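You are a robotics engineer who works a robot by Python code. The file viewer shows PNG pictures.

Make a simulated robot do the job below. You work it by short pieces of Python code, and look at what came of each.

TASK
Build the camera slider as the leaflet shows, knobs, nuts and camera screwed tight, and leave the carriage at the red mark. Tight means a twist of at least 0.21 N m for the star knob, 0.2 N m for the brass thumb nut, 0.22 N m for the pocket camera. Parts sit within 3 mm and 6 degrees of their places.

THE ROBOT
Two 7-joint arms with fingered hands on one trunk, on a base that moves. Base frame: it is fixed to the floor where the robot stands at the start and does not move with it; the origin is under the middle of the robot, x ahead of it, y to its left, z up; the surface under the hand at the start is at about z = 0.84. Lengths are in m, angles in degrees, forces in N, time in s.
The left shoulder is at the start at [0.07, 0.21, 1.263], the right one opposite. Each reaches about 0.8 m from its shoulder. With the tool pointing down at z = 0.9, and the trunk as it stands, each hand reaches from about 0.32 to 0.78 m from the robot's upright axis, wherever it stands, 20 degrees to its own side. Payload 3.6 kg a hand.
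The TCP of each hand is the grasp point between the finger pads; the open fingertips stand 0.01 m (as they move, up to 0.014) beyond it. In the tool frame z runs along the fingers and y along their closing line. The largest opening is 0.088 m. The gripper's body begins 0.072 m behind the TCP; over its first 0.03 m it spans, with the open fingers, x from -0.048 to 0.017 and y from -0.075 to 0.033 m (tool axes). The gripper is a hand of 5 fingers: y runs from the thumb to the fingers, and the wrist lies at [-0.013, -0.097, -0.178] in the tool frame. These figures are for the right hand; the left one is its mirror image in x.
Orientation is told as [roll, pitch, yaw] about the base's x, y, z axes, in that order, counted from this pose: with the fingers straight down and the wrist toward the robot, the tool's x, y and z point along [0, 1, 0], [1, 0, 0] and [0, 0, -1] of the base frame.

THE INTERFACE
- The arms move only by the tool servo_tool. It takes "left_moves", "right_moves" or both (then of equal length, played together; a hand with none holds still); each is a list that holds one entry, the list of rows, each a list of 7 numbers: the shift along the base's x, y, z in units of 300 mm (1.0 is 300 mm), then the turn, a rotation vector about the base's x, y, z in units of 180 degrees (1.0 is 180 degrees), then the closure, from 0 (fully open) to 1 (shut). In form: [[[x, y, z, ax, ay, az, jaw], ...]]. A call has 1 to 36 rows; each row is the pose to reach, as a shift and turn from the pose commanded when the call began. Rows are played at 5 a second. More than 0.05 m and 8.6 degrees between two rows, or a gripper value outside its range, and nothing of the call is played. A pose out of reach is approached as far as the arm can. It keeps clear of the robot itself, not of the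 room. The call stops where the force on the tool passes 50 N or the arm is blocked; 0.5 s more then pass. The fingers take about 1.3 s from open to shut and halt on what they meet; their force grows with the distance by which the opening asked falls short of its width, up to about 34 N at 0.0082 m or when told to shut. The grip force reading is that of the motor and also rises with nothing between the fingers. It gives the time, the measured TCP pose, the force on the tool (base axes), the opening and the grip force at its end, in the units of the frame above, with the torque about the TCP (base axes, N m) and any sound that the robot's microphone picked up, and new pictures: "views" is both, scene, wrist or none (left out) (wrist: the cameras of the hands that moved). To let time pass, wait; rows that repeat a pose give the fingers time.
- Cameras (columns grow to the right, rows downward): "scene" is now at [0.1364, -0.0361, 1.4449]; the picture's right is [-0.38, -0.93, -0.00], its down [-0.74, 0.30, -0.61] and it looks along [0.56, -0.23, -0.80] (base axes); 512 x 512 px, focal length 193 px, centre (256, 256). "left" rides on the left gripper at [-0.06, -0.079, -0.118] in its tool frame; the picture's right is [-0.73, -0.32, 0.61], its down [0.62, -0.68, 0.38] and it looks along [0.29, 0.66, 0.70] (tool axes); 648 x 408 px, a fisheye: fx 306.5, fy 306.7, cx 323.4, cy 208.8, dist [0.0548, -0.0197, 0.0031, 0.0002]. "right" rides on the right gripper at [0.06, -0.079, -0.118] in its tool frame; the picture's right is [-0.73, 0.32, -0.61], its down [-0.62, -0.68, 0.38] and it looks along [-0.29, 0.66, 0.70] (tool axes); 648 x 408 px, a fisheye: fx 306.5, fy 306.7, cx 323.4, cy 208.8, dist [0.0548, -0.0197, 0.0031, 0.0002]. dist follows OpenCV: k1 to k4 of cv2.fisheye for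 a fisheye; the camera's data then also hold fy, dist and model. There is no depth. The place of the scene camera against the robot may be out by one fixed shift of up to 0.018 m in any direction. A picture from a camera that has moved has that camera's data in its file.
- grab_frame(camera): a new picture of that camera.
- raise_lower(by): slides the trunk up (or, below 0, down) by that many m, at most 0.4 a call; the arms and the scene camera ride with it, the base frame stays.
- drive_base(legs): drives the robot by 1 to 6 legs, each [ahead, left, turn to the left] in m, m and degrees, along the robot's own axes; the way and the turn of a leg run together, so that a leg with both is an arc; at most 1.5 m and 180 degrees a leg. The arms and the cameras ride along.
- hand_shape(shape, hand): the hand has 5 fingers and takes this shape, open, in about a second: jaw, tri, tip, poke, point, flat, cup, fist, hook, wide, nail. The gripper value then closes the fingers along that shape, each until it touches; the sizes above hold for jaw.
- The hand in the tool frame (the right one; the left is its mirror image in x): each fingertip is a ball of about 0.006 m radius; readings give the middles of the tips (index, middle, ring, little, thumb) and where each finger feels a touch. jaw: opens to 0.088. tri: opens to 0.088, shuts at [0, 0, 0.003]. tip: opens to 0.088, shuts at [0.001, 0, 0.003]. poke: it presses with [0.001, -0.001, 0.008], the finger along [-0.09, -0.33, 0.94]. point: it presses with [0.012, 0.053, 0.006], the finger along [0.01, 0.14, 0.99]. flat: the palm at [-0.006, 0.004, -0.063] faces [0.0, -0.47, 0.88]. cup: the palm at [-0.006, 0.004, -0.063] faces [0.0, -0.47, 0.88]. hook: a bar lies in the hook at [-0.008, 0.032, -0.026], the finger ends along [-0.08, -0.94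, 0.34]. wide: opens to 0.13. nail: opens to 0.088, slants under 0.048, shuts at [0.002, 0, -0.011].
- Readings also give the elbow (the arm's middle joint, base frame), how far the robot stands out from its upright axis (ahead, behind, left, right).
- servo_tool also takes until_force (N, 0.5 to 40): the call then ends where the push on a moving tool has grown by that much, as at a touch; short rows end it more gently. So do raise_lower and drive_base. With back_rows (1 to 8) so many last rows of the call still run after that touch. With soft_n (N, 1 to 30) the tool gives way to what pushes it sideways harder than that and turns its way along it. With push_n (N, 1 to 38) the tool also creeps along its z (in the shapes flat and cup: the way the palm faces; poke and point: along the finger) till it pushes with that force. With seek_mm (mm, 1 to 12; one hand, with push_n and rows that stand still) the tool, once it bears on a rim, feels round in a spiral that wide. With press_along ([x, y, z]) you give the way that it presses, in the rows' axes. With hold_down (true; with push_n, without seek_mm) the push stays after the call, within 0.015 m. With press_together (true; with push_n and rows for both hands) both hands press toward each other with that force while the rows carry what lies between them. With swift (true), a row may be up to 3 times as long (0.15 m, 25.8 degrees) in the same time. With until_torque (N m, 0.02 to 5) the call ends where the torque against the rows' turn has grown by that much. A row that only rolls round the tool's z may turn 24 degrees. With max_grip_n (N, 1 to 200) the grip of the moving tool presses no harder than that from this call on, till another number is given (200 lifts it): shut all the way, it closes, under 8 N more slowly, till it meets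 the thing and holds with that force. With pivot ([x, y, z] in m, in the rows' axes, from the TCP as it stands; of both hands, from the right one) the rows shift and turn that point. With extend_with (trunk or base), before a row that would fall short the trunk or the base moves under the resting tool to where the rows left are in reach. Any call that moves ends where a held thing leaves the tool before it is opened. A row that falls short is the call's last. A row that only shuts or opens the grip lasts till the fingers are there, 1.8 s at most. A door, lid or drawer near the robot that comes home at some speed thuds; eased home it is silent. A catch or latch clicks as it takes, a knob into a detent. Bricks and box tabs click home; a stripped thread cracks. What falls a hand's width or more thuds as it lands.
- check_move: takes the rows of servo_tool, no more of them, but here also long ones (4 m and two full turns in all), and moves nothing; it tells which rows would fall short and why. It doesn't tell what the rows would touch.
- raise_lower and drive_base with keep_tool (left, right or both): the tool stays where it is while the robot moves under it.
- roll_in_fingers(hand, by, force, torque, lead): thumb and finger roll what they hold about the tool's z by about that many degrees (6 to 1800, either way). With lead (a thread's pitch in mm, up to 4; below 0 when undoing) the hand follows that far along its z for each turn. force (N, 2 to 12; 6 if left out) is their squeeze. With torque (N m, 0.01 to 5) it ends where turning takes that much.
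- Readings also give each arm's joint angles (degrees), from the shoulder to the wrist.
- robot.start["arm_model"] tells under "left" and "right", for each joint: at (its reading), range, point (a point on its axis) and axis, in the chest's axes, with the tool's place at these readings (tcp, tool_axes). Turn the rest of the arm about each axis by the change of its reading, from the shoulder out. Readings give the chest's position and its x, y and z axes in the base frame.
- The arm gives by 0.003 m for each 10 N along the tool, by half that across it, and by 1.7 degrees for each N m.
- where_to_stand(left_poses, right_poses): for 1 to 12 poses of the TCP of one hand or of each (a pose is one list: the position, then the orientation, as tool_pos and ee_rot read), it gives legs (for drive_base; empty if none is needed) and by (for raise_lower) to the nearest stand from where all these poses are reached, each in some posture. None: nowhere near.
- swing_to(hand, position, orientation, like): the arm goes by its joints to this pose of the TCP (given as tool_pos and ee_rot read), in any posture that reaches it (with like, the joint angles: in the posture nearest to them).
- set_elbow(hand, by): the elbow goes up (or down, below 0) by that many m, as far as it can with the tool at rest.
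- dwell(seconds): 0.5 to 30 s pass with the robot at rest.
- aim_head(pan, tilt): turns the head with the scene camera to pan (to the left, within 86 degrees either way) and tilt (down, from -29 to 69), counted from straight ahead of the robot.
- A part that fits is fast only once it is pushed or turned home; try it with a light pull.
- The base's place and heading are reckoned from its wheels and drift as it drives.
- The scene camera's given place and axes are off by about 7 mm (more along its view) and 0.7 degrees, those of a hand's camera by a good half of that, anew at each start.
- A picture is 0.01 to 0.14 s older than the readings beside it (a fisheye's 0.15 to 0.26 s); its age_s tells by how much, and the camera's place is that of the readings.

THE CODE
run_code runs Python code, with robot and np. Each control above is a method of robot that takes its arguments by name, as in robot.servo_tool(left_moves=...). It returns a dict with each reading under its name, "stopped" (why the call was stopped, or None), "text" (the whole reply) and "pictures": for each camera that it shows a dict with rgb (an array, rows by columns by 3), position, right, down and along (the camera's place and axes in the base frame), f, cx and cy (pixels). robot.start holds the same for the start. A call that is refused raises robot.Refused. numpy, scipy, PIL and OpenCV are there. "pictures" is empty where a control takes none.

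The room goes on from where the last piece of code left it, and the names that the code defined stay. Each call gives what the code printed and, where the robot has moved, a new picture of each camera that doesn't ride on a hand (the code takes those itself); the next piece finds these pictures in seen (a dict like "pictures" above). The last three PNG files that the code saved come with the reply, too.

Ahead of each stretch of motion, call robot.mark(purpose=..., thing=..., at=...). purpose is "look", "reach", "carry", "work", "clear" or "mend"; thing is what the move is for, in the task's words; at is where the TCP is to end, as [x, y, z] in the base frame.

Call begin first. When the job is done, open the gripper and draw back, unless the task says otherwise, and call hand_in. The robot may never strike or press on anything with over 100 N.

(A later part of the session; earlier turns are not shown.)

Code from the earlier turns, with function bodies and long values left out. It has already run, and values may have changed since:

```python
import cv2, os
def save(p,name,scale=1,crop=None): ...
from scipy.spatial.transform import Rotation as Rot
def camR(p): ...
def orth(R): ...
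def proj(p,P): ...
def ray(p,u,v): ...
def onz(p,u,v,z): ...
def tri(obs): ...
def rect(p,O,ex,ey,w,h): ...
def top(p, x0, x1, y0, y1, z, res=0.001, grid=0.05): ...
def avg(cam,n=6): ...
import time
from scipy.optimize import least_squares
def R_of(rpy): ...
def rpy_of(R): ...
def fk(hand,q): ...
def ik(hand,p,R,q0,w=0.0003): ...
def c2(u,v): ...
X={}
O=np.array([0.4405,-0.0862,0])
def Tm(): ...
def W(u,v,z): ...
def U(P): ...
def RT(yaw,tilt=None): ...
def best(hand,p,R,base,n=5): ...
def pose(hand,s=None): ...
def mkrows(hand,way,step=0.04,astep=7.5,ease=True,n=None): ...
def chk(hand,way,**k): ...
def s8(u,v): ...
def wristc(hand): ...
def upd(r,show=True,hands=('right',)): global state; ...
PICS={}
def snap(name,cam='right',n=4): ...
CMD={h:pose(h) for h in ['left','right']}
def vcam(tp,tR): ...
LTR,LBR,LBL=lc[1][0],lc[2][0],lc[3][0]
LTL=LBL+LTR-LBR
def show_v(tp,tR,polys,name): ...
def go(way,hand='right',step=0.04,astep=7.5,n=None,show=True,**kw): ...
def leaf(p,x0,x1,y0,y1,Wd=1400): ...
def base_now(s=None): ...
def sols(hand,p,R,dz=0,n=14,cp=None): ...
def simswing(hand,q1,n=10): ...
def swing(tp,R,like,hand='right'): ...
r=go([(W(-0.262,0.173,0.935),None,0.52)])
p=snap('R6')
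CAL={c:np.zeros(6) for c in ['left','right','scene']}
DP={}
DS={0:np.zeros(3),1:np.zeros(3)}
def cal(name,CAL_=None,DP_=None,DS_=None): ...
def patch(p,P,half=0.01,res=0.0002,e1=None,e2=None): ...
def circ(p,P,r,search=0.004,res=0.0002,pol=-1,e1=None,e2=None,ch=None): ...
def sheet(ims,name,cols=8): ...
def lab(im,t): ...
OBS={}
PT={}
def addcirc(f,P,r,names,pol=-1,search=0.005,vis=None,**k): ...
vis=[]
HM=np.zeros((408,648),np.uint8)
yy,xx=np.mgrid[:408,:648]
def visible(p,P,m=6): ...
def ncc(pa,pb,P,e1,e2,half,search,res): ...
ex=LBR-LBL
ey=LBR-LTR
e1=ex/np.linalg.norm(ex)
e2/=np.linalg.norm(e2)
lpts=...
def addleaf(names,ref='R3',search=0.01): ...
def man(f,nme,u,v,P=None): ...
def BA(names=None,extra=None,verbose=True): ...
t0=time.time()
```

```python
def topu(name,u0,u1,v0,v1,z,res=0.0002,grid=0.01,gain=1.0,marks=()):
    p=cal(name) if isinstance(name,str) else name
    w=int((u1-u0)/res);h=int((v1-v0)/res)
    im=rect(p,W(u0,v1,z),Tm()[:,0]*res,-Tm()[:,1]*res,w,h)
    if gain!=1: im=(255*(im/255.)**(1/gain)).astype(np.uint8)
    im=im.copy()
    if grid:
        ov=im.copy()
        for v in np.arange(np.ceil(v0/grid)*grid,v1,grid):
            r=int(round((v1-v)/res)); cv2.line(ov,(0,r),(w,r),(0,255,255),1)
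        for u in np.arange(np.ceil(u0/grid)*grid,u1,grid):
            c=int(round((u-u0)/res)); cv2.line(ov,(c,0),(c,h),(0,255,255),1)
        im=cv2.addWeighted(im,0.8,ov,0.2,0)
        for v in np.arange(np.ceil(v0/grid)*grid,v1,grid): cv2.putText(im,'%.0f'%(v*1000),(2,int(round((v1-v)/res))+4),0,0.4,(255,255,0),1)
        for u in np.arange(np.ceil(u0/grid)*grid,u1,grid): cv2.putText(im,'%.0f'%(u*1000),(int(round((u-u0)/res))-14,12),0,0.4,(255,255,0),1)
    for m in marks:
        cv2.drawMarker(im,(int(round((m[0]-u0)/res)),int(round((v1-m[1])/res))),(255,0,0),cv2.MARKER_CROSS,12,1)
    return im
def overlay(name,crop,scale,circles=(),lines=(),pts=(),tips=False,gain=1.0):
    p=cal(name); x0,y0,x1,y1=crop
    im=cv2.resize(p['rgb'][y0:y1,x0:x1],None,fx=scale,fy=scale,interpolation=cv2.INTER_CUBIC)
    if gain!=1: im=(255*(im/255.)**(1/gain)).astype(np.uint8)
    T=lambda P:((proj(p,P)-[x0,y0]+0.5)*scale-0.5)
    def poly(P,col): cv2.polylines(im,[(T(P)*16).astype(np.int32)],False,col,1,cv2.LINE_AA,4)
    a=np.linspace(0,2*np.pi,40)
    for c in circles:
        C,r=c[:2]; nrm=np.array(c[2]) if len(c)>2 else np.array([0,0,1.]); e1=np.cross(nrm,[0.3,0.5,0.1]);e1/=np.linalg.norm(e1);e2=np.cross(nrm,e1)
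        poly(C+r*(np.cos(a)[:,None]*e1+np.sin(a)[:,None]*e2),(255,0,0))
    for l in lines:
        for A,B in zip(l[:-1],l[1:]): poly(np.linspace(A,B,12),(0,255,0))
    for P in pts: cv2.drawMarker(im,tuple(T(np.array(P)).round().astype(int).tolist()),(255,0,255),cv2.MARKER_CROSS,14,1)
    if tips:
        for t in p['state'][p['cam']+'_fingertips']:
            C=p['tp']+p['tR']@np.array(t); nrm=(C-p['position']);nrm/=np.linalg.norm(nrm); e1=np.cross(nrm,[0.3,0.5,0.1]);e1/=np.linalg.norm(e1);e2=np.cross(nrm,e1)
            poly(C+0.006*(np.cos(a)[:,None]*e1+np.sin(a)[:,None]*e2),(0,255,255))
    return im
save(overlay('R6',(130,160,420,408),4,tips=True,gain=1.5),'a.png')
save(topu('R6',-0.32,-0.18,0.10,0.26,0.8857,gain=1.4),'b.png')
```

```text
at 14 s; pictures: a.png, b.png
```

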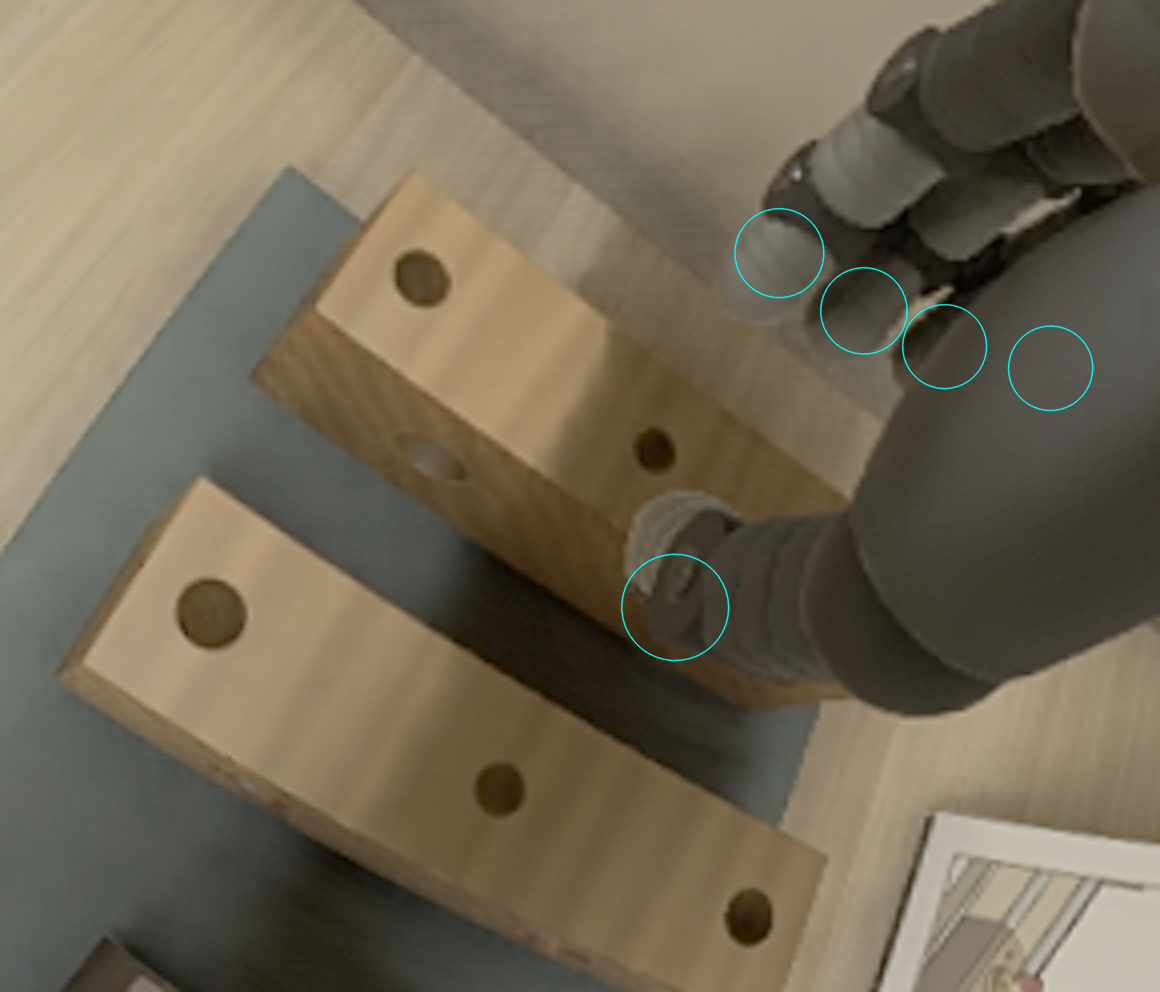

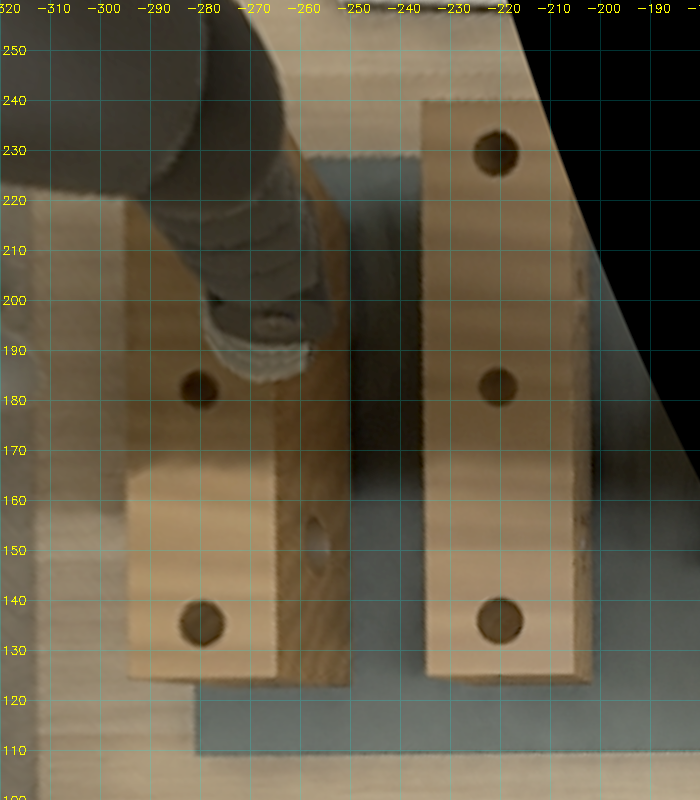

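```python
def sync(hand='right'):
    CMD[hand]=pose(hand)
def jw(w): return float(np.interp(-w,[-0.0876,-0.0608,-0.0398,0],[0,0.3,0.52,1]))
sync()
tg=W(-0.2800,0.184,0.873)
robot.mark(purpose='reach',thing='end block',at=list(tg))
r=go([(W(-0.280,0.184,0.905),RT(90.75),jw(0.044),0.02)])
p=snap('R7'); 
save(overlay('R7',(130,160,420,408),4,tips=True,gain=1.5),'a.png')
vis=[];addcirc('An',PT['An'],0.0045,['R7'],vis=vis);addcirc('Bn',PT['Bn'],0.0045,['R7'],vis=vis)
for f in ['An','Bn']: print(f,U(onz(cal('R7'),*OBS[(f,'R7')],PT[f][2])),U(PT[f]))
```

```text
t 14.7 stopped: None
  right uvz [-0.2793  0.185   0.9054] rot [-0.1 -0.3 90.6] F(uvz) [-0.7 -0.2  0.6] T [-0.02  0.02  0.03] w 0.0452 gf 0.1 q [65.7, -6.8, -73.1, 33.9, 84.2, -49.7, -41.4]
   right joints allow a turn about the tool's z of : [90.0, 0.0]
  err mm [0.7 1.  0.4] deg [ 0.1   0.3  -0.11] chest z 1.2633 elbow [0.0518 0.0281 1.1475]
An [-0.2779  0.1345  0.8858] [-0.2796  0.1354  0.8858]
Bn [-0.2183  0.1352  0.8851] [-0.2202  0.136   0.8851]
at 15 s; pictures: scene, a.png
```

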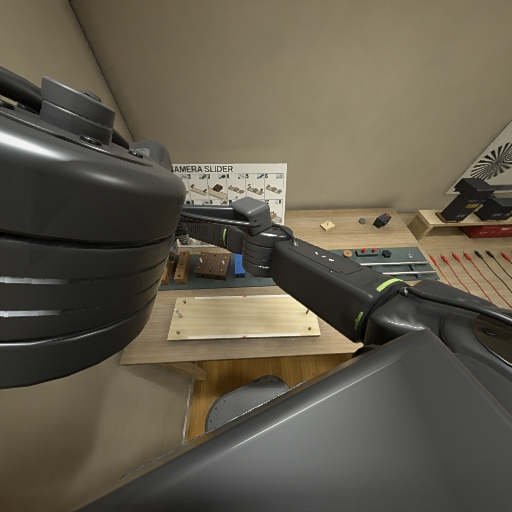

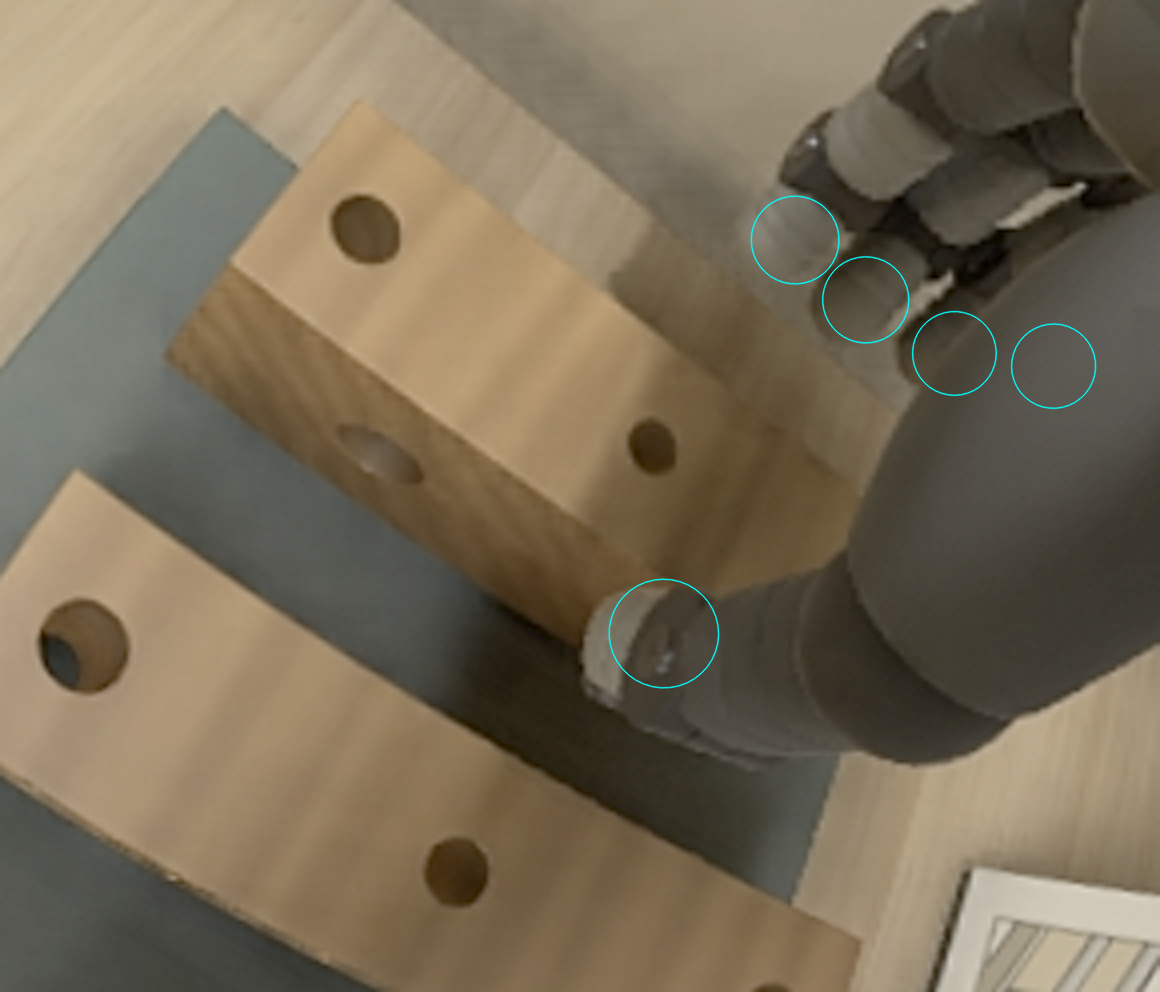

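```python
r=go([(W(-0.280,0.184,0.873),None,None,0.006)],until_force=4)
if r['stopped'] is None:
    r=go([(None,None,1.0)],max_grip_n=18)
    print(r['right_fingertips'])
p=snap('R8'); save(overlay('R8',(100,130,420,408),4,tips=True,gain=1.5),'a.png')
```

```text
t 16.8 stopped: None
  right uvz [-0.2801  0.1836  0.872 ] rot [-0.1 -0.3 90.6] F(uvz) [0.7 0.1 0.6] T [ 0.    0.   -0.01] w 0.0452 gf 0.1 q [65.2, -14.0, -74.3, 17.4, 92.9, -46.7, -54.5]
   right_touch : [None, None, None, None, [-0.0003, -0.0439, -0.0135]]
   right joints allow a turn about the tool's z of : [0.0, 0.0]
  err mm [-0.1 -0.4 -1. ] deg [ 0.1   0.3  -0.11] chest z 1.2619 elbow [0.0211 0.0068 1.1433]
t 18.4 stopped: None
  right uvz [-0.28    0.1837  0.8717] rot [-0.1 -0.2 90.6] F(uvz) [ 1.  -0.4 -0.4] T [-0.03 -0.01  0.01] w 0.0232 gf 17.7 q [65.1, -14.0, -74.3, 17.4, 92.9, -46.7, -54.5]
   left_mean force : [0.04, 0.04, -0.11]
   right_mean force : [-0.11, 0.12, 0.04]
   right_touch : [[0.0051, 0.0154, 0.0035], [-0.0092, 0.0138, 0.0032], [-0.0234, 0.0134, -0.0006], [-0.0348, 0.011, -0.0097], [0.0011, -0.0155, 0.0019]]
   right joints allow a turn about the tool's z of : [0.0, 0.0]
  err mm [-0.  -0.3 -1.3] deg [ 0.1   0.2  -0.11] chest z 1.2619 elbow [0.0211 0.0068 1.1433]
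[[0.0038, 0.0189, 0.0042], [-0.01, 0.0175, 0.0036], [-0.0236, 0.0171, -0.0003], [-0.0362, 0.0158, -0.0104], [0.0013, -0.0195, 0.0025]]
at 18 s; pictures: scene, a.png
```

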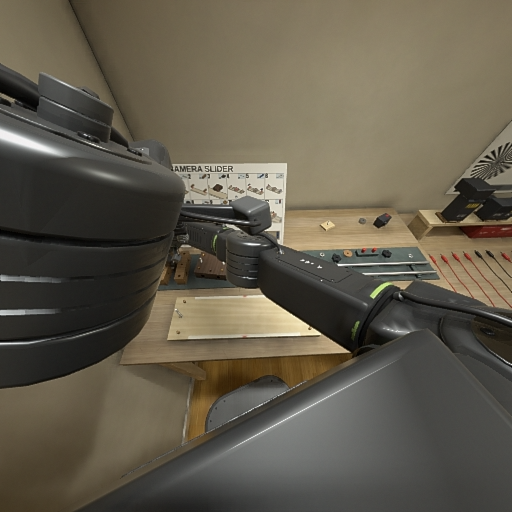

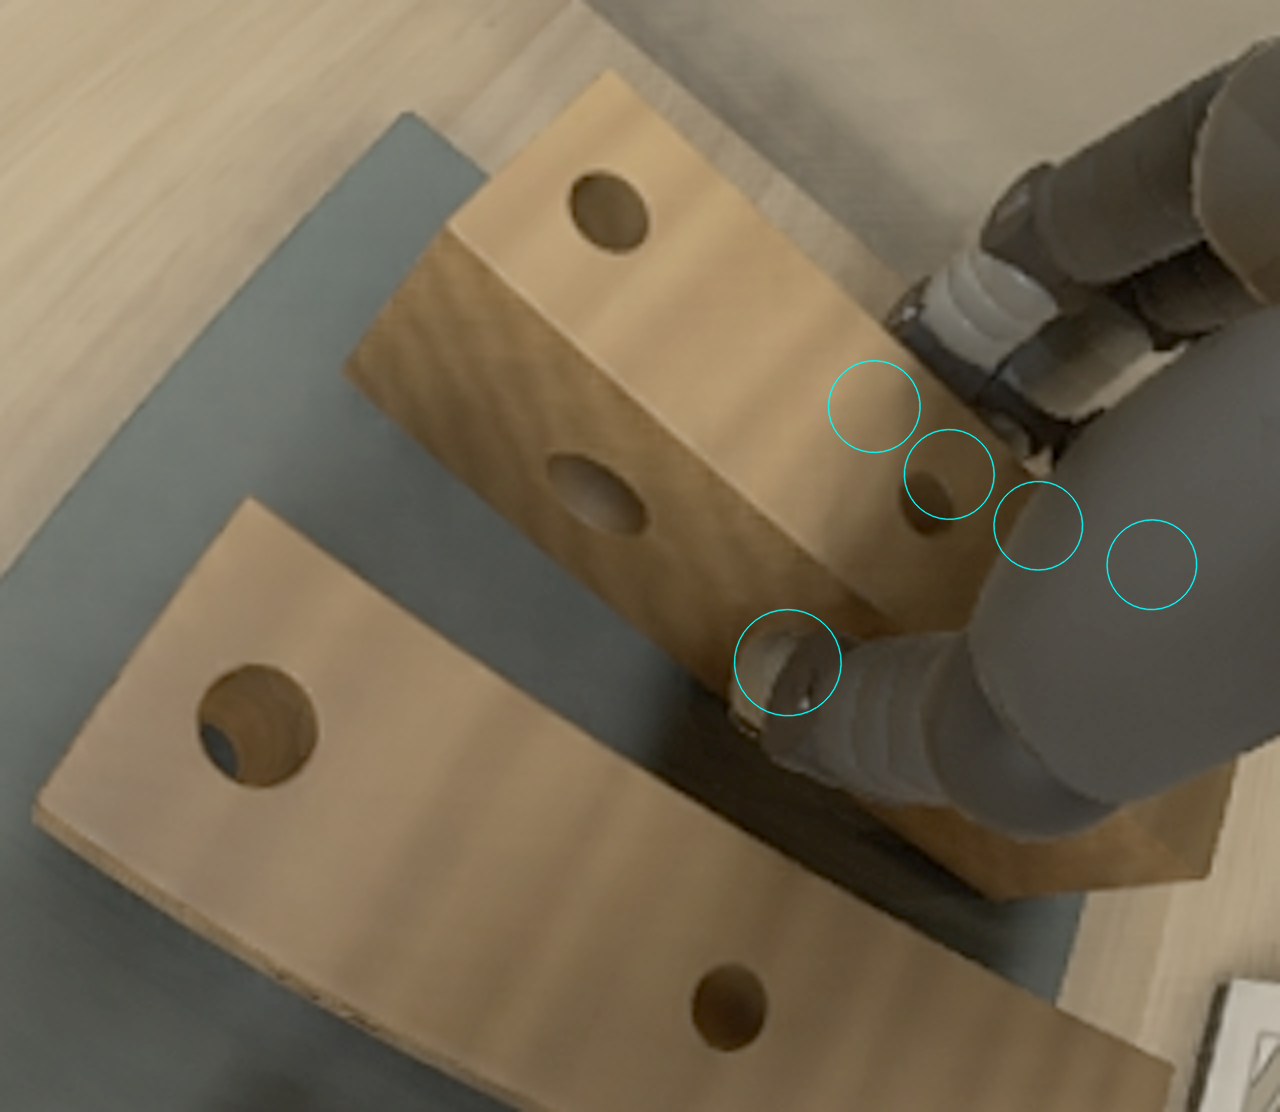

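```python
robot.mark(purpose='carry',thing='end block',at=list(W(-0.192,0.007,0.887)))
r=go([(W(-0.280,0.184,0.93),None,None,0.02),(W(-0.235,0.11,0.962),RT(87)),(W(-0.192,0.045,0.962),RT(85))])
print(r['right_fingertips'])
p=snap('R9'); save(overlay('R9',(100,90,420,408),4,gain=1.3),'a.png')
```

```text
t 21.2 stopped: None
  right uvz [-0.1885  0.0457  0.9632] rot [-0.1 -0.5 85.1] F(uvz) [ 1.   0.5 -0.4] T [-0.01  0.01 -0.02] w 0.0218 gf 17.7 q [70.6, 22.8, -89.8, 105.0, 57.1, -52.3, 22.5]
   right_touch : [[0.0059, 0.014, 0.0027], [-0.0089, 0.0131, 0.0026], [-0.0232, 0.0119, -0.0026], [-0.0355, 0.0114, -0.0103], [-0.0002, -0.0166, 0.0021]]
   right joints allow a turn about the tool's z of : [100.0, -100.0]
  err mm [3.5 0.7 1.2] deg [0.14 0.49 0.14] chest z 1.2596 elbow [0.2017 0.0843 1.1653]
[[0.0059, 0.0174, 0.0023], [-0.0089, 0.0168, 0.003], [-0.023, 0.0162, 0.0], [-0.036, 0.0151, -0.0109], [-0.0003, -0.0202, 0.003]]
at 21 s; pictures: scene, a.png
```

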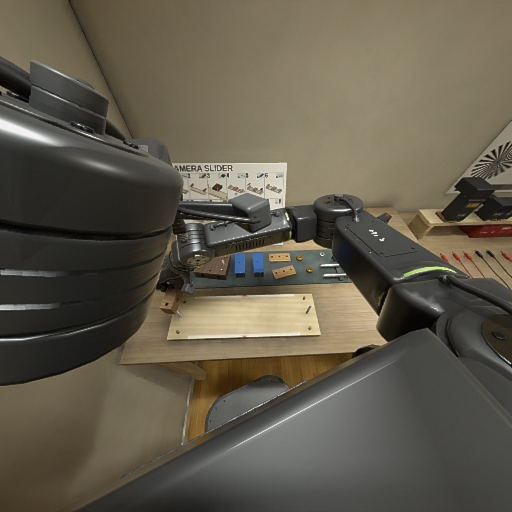

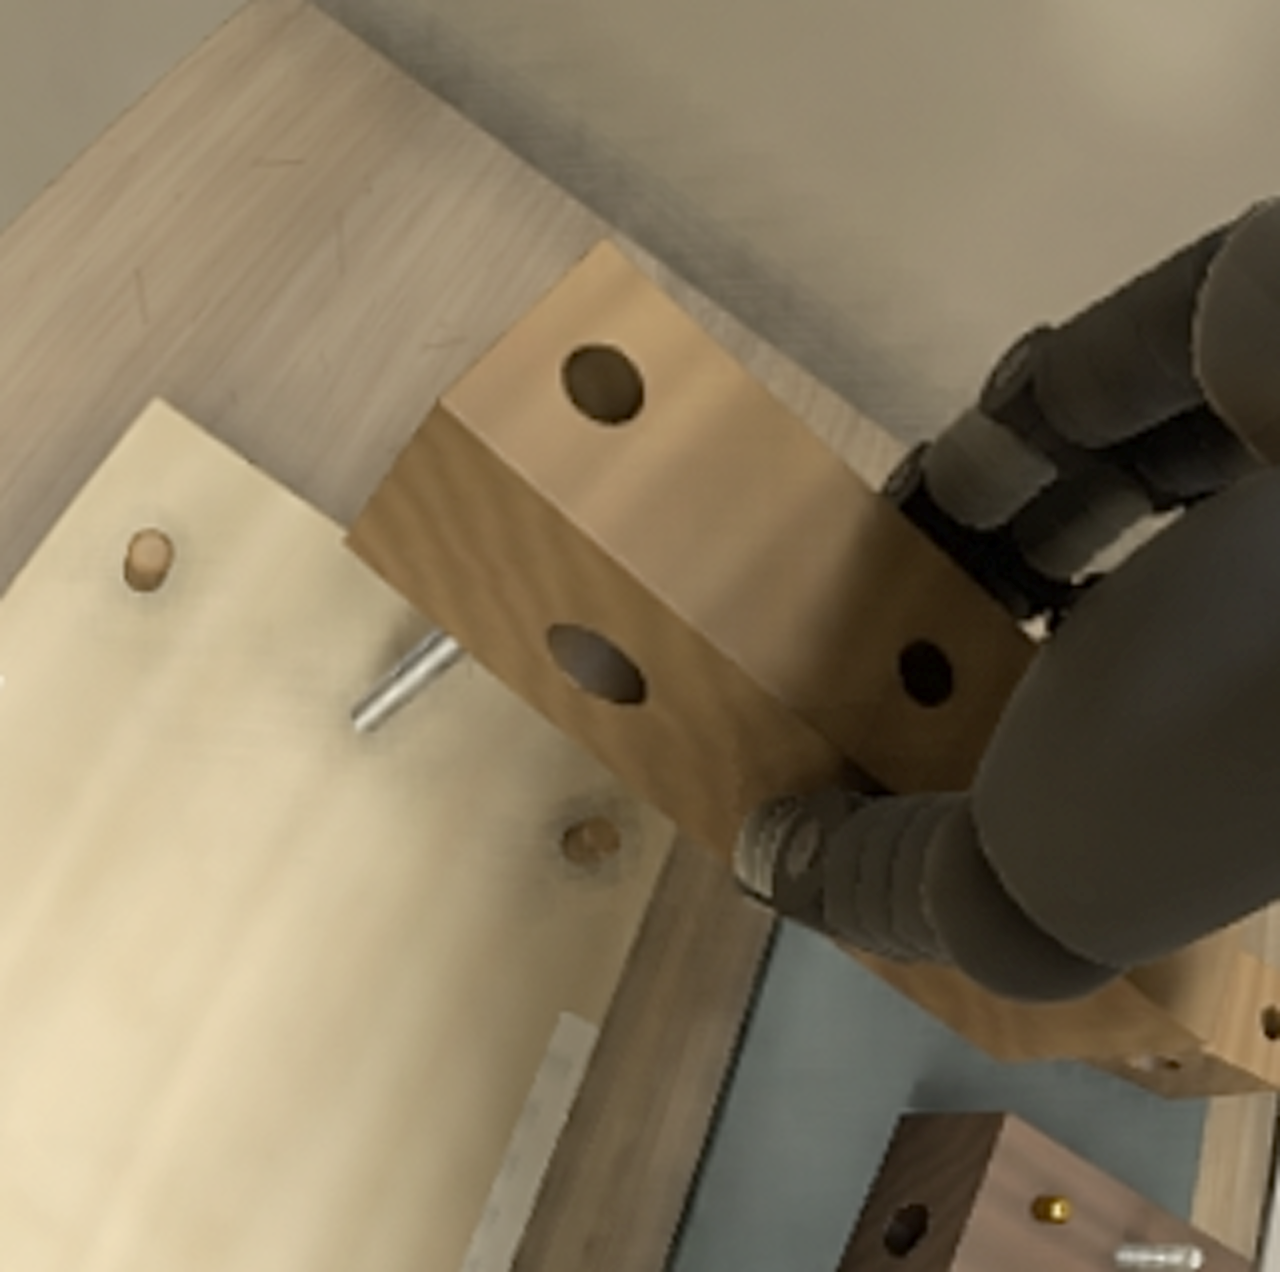

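```python
from scipy.ndimage import map_coordinates as mc
def toU(p):
    q=dict(p); q['position']=U(p['position']); T=Tm()
    for k in('right','down','along'): q[k]=np.asarray(p[k])@T
    return q
def cu(name): return toU(cal(name))
def seg(A,B,n=None,t0=0.04,t1=0.96):
    A=np.array(A,float);B=np.array(B,float); n=n or 14
    t=np.linspace(t0,t1,n)[:,None]; return A+(B-A)*t
def cir(C,r,ax='z',a0=0,a1=360,n=24):
    a=np.radians(np.linspace(a0,a1,n,endpoint=(a1-a0<360))); c,s,z=r*np.cos(a),r*np.sin(a),0*a
    return np.array(C,float)+{'z':np.stack([c,s,z],1),'u':np.stack([z,c,s],1),'v':np.stack([c,z,s],1)}[ax]
def cyl(A,B,r,cam,n=10):
    A=np.array(A,float);B=np.array(B,float); d=(B-A)/np.linalg.norm(B-A); w=cam-A; w=w-d*(w@d); L_=np.linalg.norm(w); w/=L_; s=np.cross(d,w)
    return [seg(A+r*(w*r/L_+g*s*np.sqrt(1-(r/L_)**2)),B+r*(w*r/L_+g*s*np.sqrt(1-(r/L_)**2)),n) for g in(1,-1)]
def xf(x,polys):
    R=Rot.from_rotvec(x[3:6]).as_matrix(); return [P@R.T+x[:3] for P in polys]
def handmask(kind='closed',extra=()):
    M=np.zeros((408,648),np.uint8)
    cv2.fillPoly(M,[np.array([(648,170),(590,195),(500,152),(430,130),(350,160),(316,205),(324,222),(355,252),(340,284),(290,286),(278,300),(286,322),(310,335),(350,345),(400,335),(450,320),(520,408),(648,408)])],1)
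    for e in extra: cv2.fillPoly(M,[np.array(e)],1)
    M[np.hypot(xx-323.4,yy-208.8)>350]=1; return M
MC=handmask()
def edgepts(p,polys,rad,mask=None,thr=0.02):
    if '_g' not in p or True:
        g=np.sqrt(p['rgb'].astype(np.float32)/255); g=cv2.GaussianBlur(g,(0,0),0.6)
    out=[]
    for P in polys:
        uv=proj(p,P); t=np.gradient(uv,axis=0); t/=np.linalg.norm(t,axis=1,keepdims=True)+1e-9; nr=np.stack([-t[:,1],t[:,0]],1)
        s=np.arange(-rad-0.5,rad+0.51,0.25); Q=uv[:,None]+s[None,:,None]*nr[:,None]
        prof=0
        for o in(-1,0,1):
            Qo=Q+o*0.8*t[:,None]; prof=prof+np.stack([mc(g[...,c],[Qo[...,1],Qo[...,0]],order=1,mode='nearest') for c in range(3)],-1)/3
        gm=np.linalg.norm(prof[:,4:]-prof[:,:-4],axis=-1); ss=s[2:-2]
        j=(gm*np.exp(-0.5*(ss/(rad*0.9))**2)).argmax(1); ii=np.arange(len(P))
        for _ in range(3):
            jj=np.clip(j,1,len(ss)-2); j=jj+np.stack([gm[ii,jj-1],gm[ii,jj],gm[ii,jj+1]],1).argmax(1)-1
        ok=(j>0)&(j<len(ss)-1); jj=np.clip(j,1,len(ss)-2); a,b,c=gm[ii,jj-1],gm[ii,jj],gm[ii,jj+1]
        off=ss[jj]+0.25*np.clip((a-c)/(2*(a-2*b+c)-1e-12),-1,1); ok&=b>thr
        H,Wd=g.shape[:2]; ins=(uv[:,0]>3)&(uv[:,0]<Wd-4)&(uv[:,1]>3)&(uv[:,1]<H-4); ok&=ins
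        if mask is not None: ok&=mask[np.clip(uv[:,1],0,H-1).astype(int),np.clip(uv[:,0],0,Wd-1).astype(int)]==0
        out.append((uv+off[:,None]*nr,nr,ok))
    return [np.concatenate([o[i] for o in out]) for i in range(3)]
def fit(views,x0,sig,rads=(5,3,2,1.5),thr=0.02,verbose=True):
    """views: list of (camfun(x), geomfun(x,campos), mask)"""
    x=np.array(x0,float); x0=x.copy(); sig=np.array(sig,float)
    for rad in rads:
        E=[edgepts(cf(x),gf(x,cf(x)['position']),rad,m,thr) for cf,gf,m in views]
        def res(z,raw=False):
            xx_=x0+z*sig; o=[]
            for (cf,gf,m),(Q,N,ok) in zip(views,E):
                p=cf(xx_); e=((proj(p,np.concatenate(gf(xx_,p['position'])))-Q)*N).sum(1)[ok]; o.append(e)
            e=np.concatenate(o)
            if raw: return e
            c=max(0.4,rad/5); return np.r_[np.sign(e)*c*np.sqrt(np.log1p((e/c)**2))/0.5,z]
        s=least_squares(res,(x-x0)/sig,max_nfev=20); x=x0+s.x*sig
    e=res(s.x,True); sd=np.sqrt(np.diag(np.linalg.inv(s.jac.T@s.jac)))*sig
    if verbose: print('fit n',len(e),'med|e| %.2f'%np.median(np.abs(e)),'inl %.2f'%np.mean(np.abs(e)<0.7))
    return x,sd,E
def draw(p,polys,crop=None,scale=4,E=None,gain=1.3,pts=()):
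    if crop is None:
        uv=proj(p,np.concatenate(polys)); H,Wd=p['rgb'].shape[:2]
        crop=(int(max(0,uv[:,0].min()-15)),int(max(0,uv[:,1].min()-15)),int(min(Wd,uv[:,0].max()+15)),int(min(H,uv[:,1].max()+15)))
        scale=min(10,1000/max(crop[2]-crop[0],crop[3]-crop[1]))
    x0,y0,x1,y1=crop
    im=cv2.resize(p['rgb'][y0:y1,x0:x1],None,fx=scale,fy=scale,interpolation=cv2.INTER_CUBIC); im=(255*(im/255.)**(1/gain)).astype(np.uint8)
    T=lambda uv:((uv-[x0,y0]+0.5)*scale-0.5)
    for P in polys: cv2.polylines(im,[(T(proj(p,P))*16).astype(np.int32)],False,(0,255,0),1,cv2.LINE_AA,4)
    if E is not None:
        for q in T(E[0][E[2]]): cv2.circle(im,(int(round(q[0])),int(round(q[1]))),1,(255,0,0),-1)
    for P in pts: cv2.drawMarker(im,tuple(T(proj(p,np.array(P))).round().astype(int).tolist()),(255,0,255),cv2.MARKER_CROSS,14,1)
    return im
def blockgeo(w=0.03,l=0.116,h=0.042,dv=0.047,r1=0.0045,r0=0.00375,rv=0.026,rz=-0.02,rr=0.0056,side=True,full=True):
    a,b=w/2,l/2
    G=[seg((-a,-b,0),(a,-b,0),8),seg((-a,-b,0),(-a,b,0),24),seg((a,-b,0),(a,b,0),24),cir((0,-dv,0),r1),cir((0,0,0),r0),cir((0,dv,0),r1),seg((-a,b,0),(a,b,0),8)]
    if side: G+=[seg((a,-b,0),(a,-b,-h),10),seg((a,-b,-h),(a,b,-h),24),cir((a,-rv,rz),rr,'u'),seg((a,b,0),(a,b,-h),10)]
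    return G
# shape of the block from the pictures of block A at rest (R6,R7) and in the hand (R9)
def pp(name,d):
    p=cu(name); p['position']=p['position']+d[:3]; Rd=Rot.from_rotvec(d[3:6]).as_matrix()
    for k in('right','down','along'): p[k]=Rd@p[k]
    return p
M7=handmask(extra=[[(272,305),(300,300),(345,290),(345,360),(272,345)]]); M6=handmask(extra=[[(283,280),(345,280),(345,345),(283,330)]])
shape=lambda x:dict(w=x[0],l=x[1],h=x[2],r1=x[3],r0=x[4],rv=x[5],rz=x[6],rr=x[7])
x0=[0.03,0.116,0.042,0.0045,0.00375,0.026,-0.02,0.0056, -0.2802,0.1821,0.8857,0,0,0.013, 0.0,0.0,0.0,0,0,0, -0.0018,0.0009,0,0,0,0]
sig=[0.001,0.002,0.002,0.0005,0.0005,0.003,0.003,0.001, 0.001,0.001,0.001,1e-4,1e-4,0.01]+[1e-5]*6+[0.001]*3+[0.002]*3
g=lambda x,c:xf(x[8:14],blockgeo(**shape(x)))
V=[(lambda x:pp('R6',x[14:20]),g,M6),(lambda x:pp('R7',x[20:26]),g,M7)]
x,sd,E=fit(V,x0,sig,rads=(8,5,3,2,1.5))
print((x[:11]*1000).round(2),np.degrees(x[11:14]),(sd[:11]*1000).round(2))
save(draw(V[1][0](x),g(x,0),E=E[1]),'a.png');save(draw(V[0][0](x),g(x,0),E=E[0]),'b.png')
```

```text
fit n 268 med|e| 0.15 inl 0.95
[  29.86  115.99   39.54    4.58    3.68   27.16  -19.64    6.65 -280.78  182.48  884.58] [-0.0001  0.      0.5867] [0.12 0.2  0.28 0.05 0.05 0.12 0.24 0.1  0.22 0.11 0.38]
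at 21 s; pictures: a.png, b.png
```

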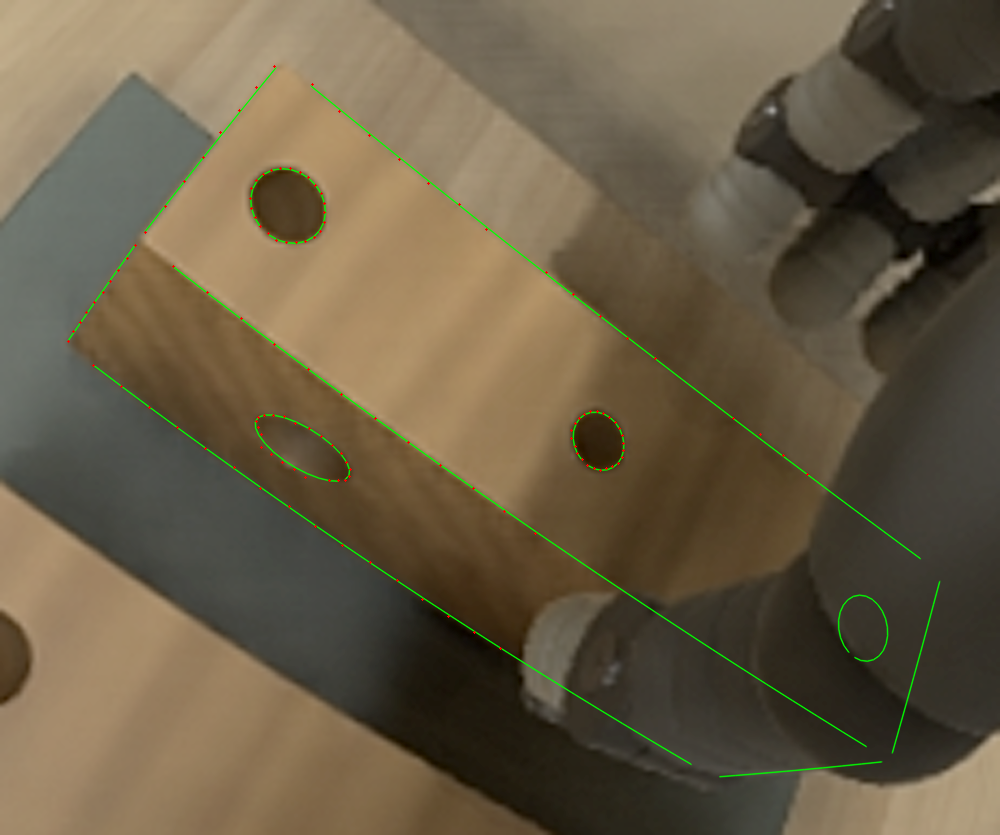

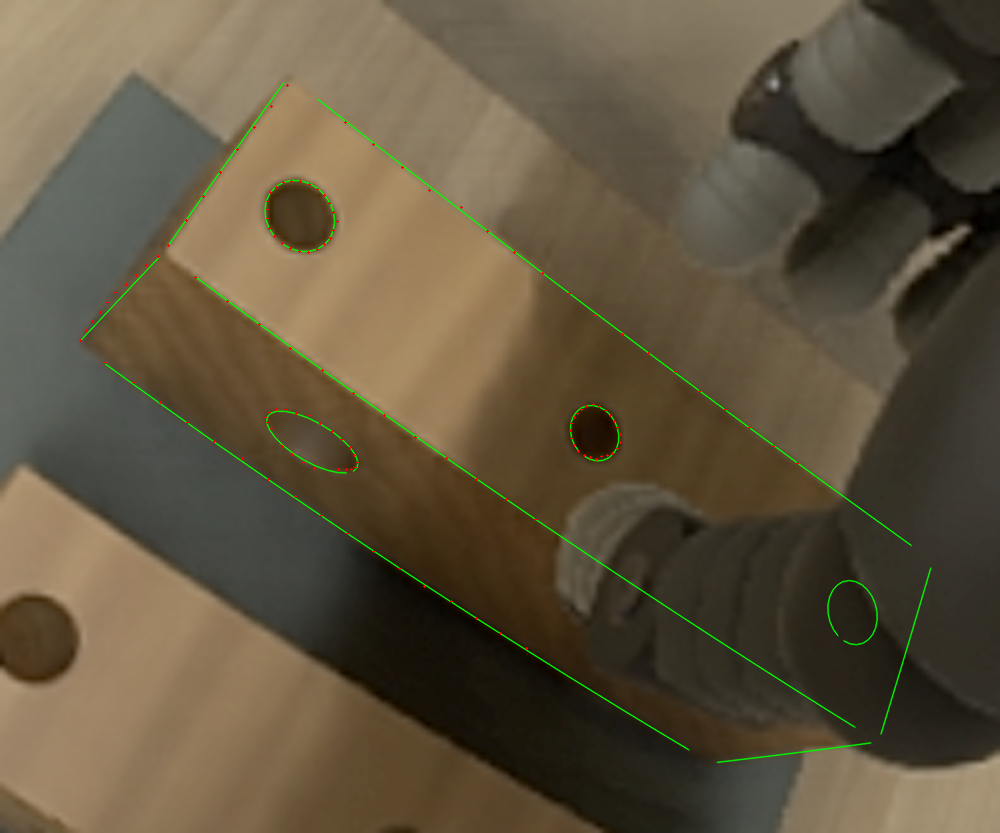

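```python
BLK=dict(w=0.03,l=0.116,h=0.04,r1=0.0046,r0=0.0037,rv=0.027,rz=-0.02,rr=0.0066)
def boardgeo(cam,L_=0.44,w=0.128,su=0.19,dh=0.009,sh=0.059,dv=0.047,tl=0.16,t0=0.056,ends=(-1,1),studs=True,dow=True,tape=True):
    a,b=L_/2,w/2
    G=[seg((-a,b,0),(a,b,0),60),seg((-a,-b,0),(a,-b,0),60)]
    if tape:
        for s in(-1,1): G+=[seg((-tl,s*t0,0),(tl,s*t0,0),40)]
    for e in ends:
        G+=[seg((e*a,-b,0),(e*a,b,0),24)]
        if studs: G+=cyl((e*su,0,0),(e*su,0,sh),0.003,cam,12)
        if dow:
            for s in(-1,1): G+=[cir((e*su,s*dv,dh),0.004,n=12)]+cyl((e*su,s*dv,0),(e*su,s*dv,dh),0.004,cam,4)
    return G
save(topu('R5',-0.235,-0.10,-0.075,0.085,0.8587),'a.png')
save(topu('R4',-0.24,0.12,-0.08,0.085,0.8587,res=0.0003),'b.png')
```

```text
at 21 s; pictures: a.png, b.png
```

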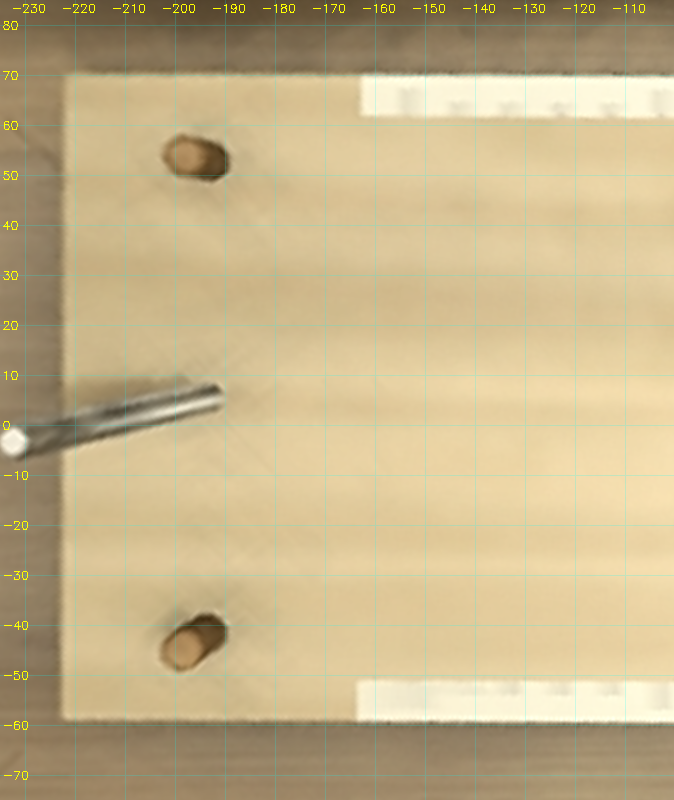

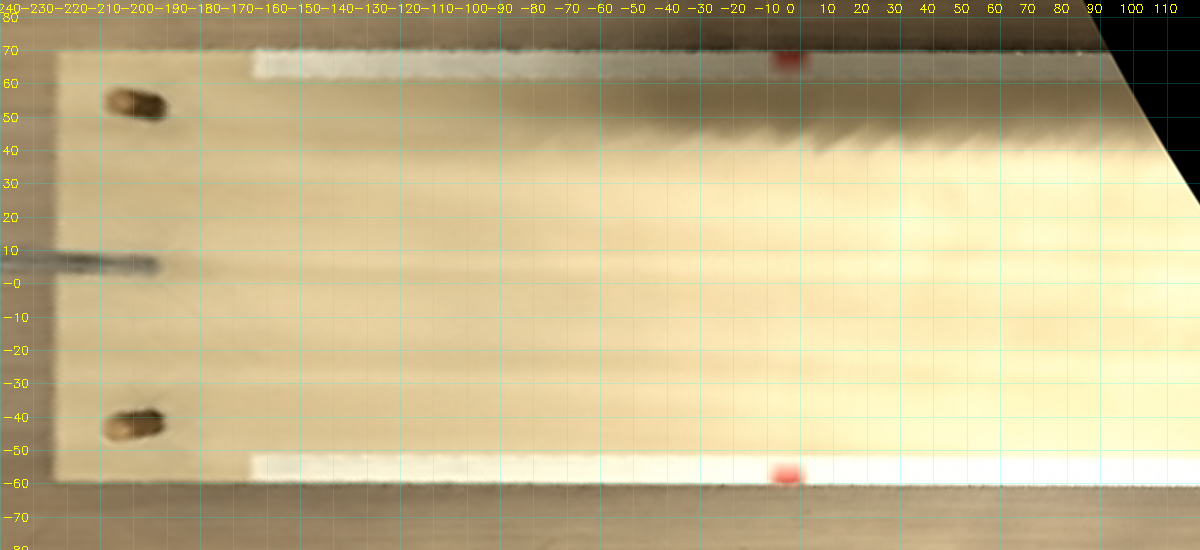

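```python
ML=HM[:,::-1].copy()
M9=handmask(extra=[[(250,145),(208,188),(183,226),(285,306),(345,345),(360,250)]])
names=['R4','R5','R0','L0','R2','R9']; masks=[HM,HM,HM,ML,HM,M9]
x0=[-0.0032,0.004,0.8587,0,0,np.radians(-0.56),0.44,0.128,0.19,0.009,0.047]+[0]*(6*len(names))
sig=[0.001,0.001,0.001,1e-4,1e-4,0.005,0.002,0.001,0.001,0.001,0.0005]+([0.0005]*3+[0.001]*3)*5+[0.001]*3+[0.002]*3
def gb(x,c):
    R=Rot.from_rotvec(x[3:6]).as_matrix(); return xf(x[:6],boardgeo(R.T@(c-x[:3]),L_=x[6],w=x[7],su=x[8],dh=x[9],dv=x[10]))
V=[((lambda x,i=i,n=n:pp(n,x[11+6*i:17+6*i])),gb,m) for i,(n,m) in enumerate(zip(names,masks))]
x,sd,E=fit(V,x0,sig,rads=(3,2,1.5))
print((x[:11]*1000).round(2),np.degrees(x[5]),(sd[:11]*1000).round(2))
for i,n in enumerate(names): print(n,(x[11+6*i:14+6*i]*1000).round(2),np.degrees(x[14+6*i:17+6*i]).round(2))
xb=x
pc=V[5][0](x); save(draw(pc,gb(x,pc['position']),E=E[5],crop=(20,150,330,408),scale=4),'a.png')
pc=V[1][0](x); save(draw(pc,gb(x,pc['position']),E=E[1],crop=(0,110,300,408),scale=4),'b.png')
```

```text
fit n 1202 med|e| 0.13 inl 0.97
[ -2.67   4.01 860.71   0.01  -0.02  -6.71 437.9  128.84 189.45  10.55  46.82] -0.3842943346866066 [0.27 0.25 0.31 0.1  0.1  0.5  0.41 0.09 0.2  0.23 0.07]
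R4 [-0.2  -0.65 -0.23] [-0.04  0.05 -0.14]
R5 [ 0.28 -0.46  0.84] [-0.03  0.01 -0.02]
R0 [-0.18  0.34 -0.42] [0.01 0.01 0.06]
L0 [ 0.23  0.99 -1.02] [-0.   -0.05  0.06]
R2 [-0.1  -0.1   0.07] [-0.01  0.02 -0.  ]
R9 [-0.67 -0.49  1.04] [-0.04  0.11  0.01]
at 21 s; pictures: a.png, b.png
```

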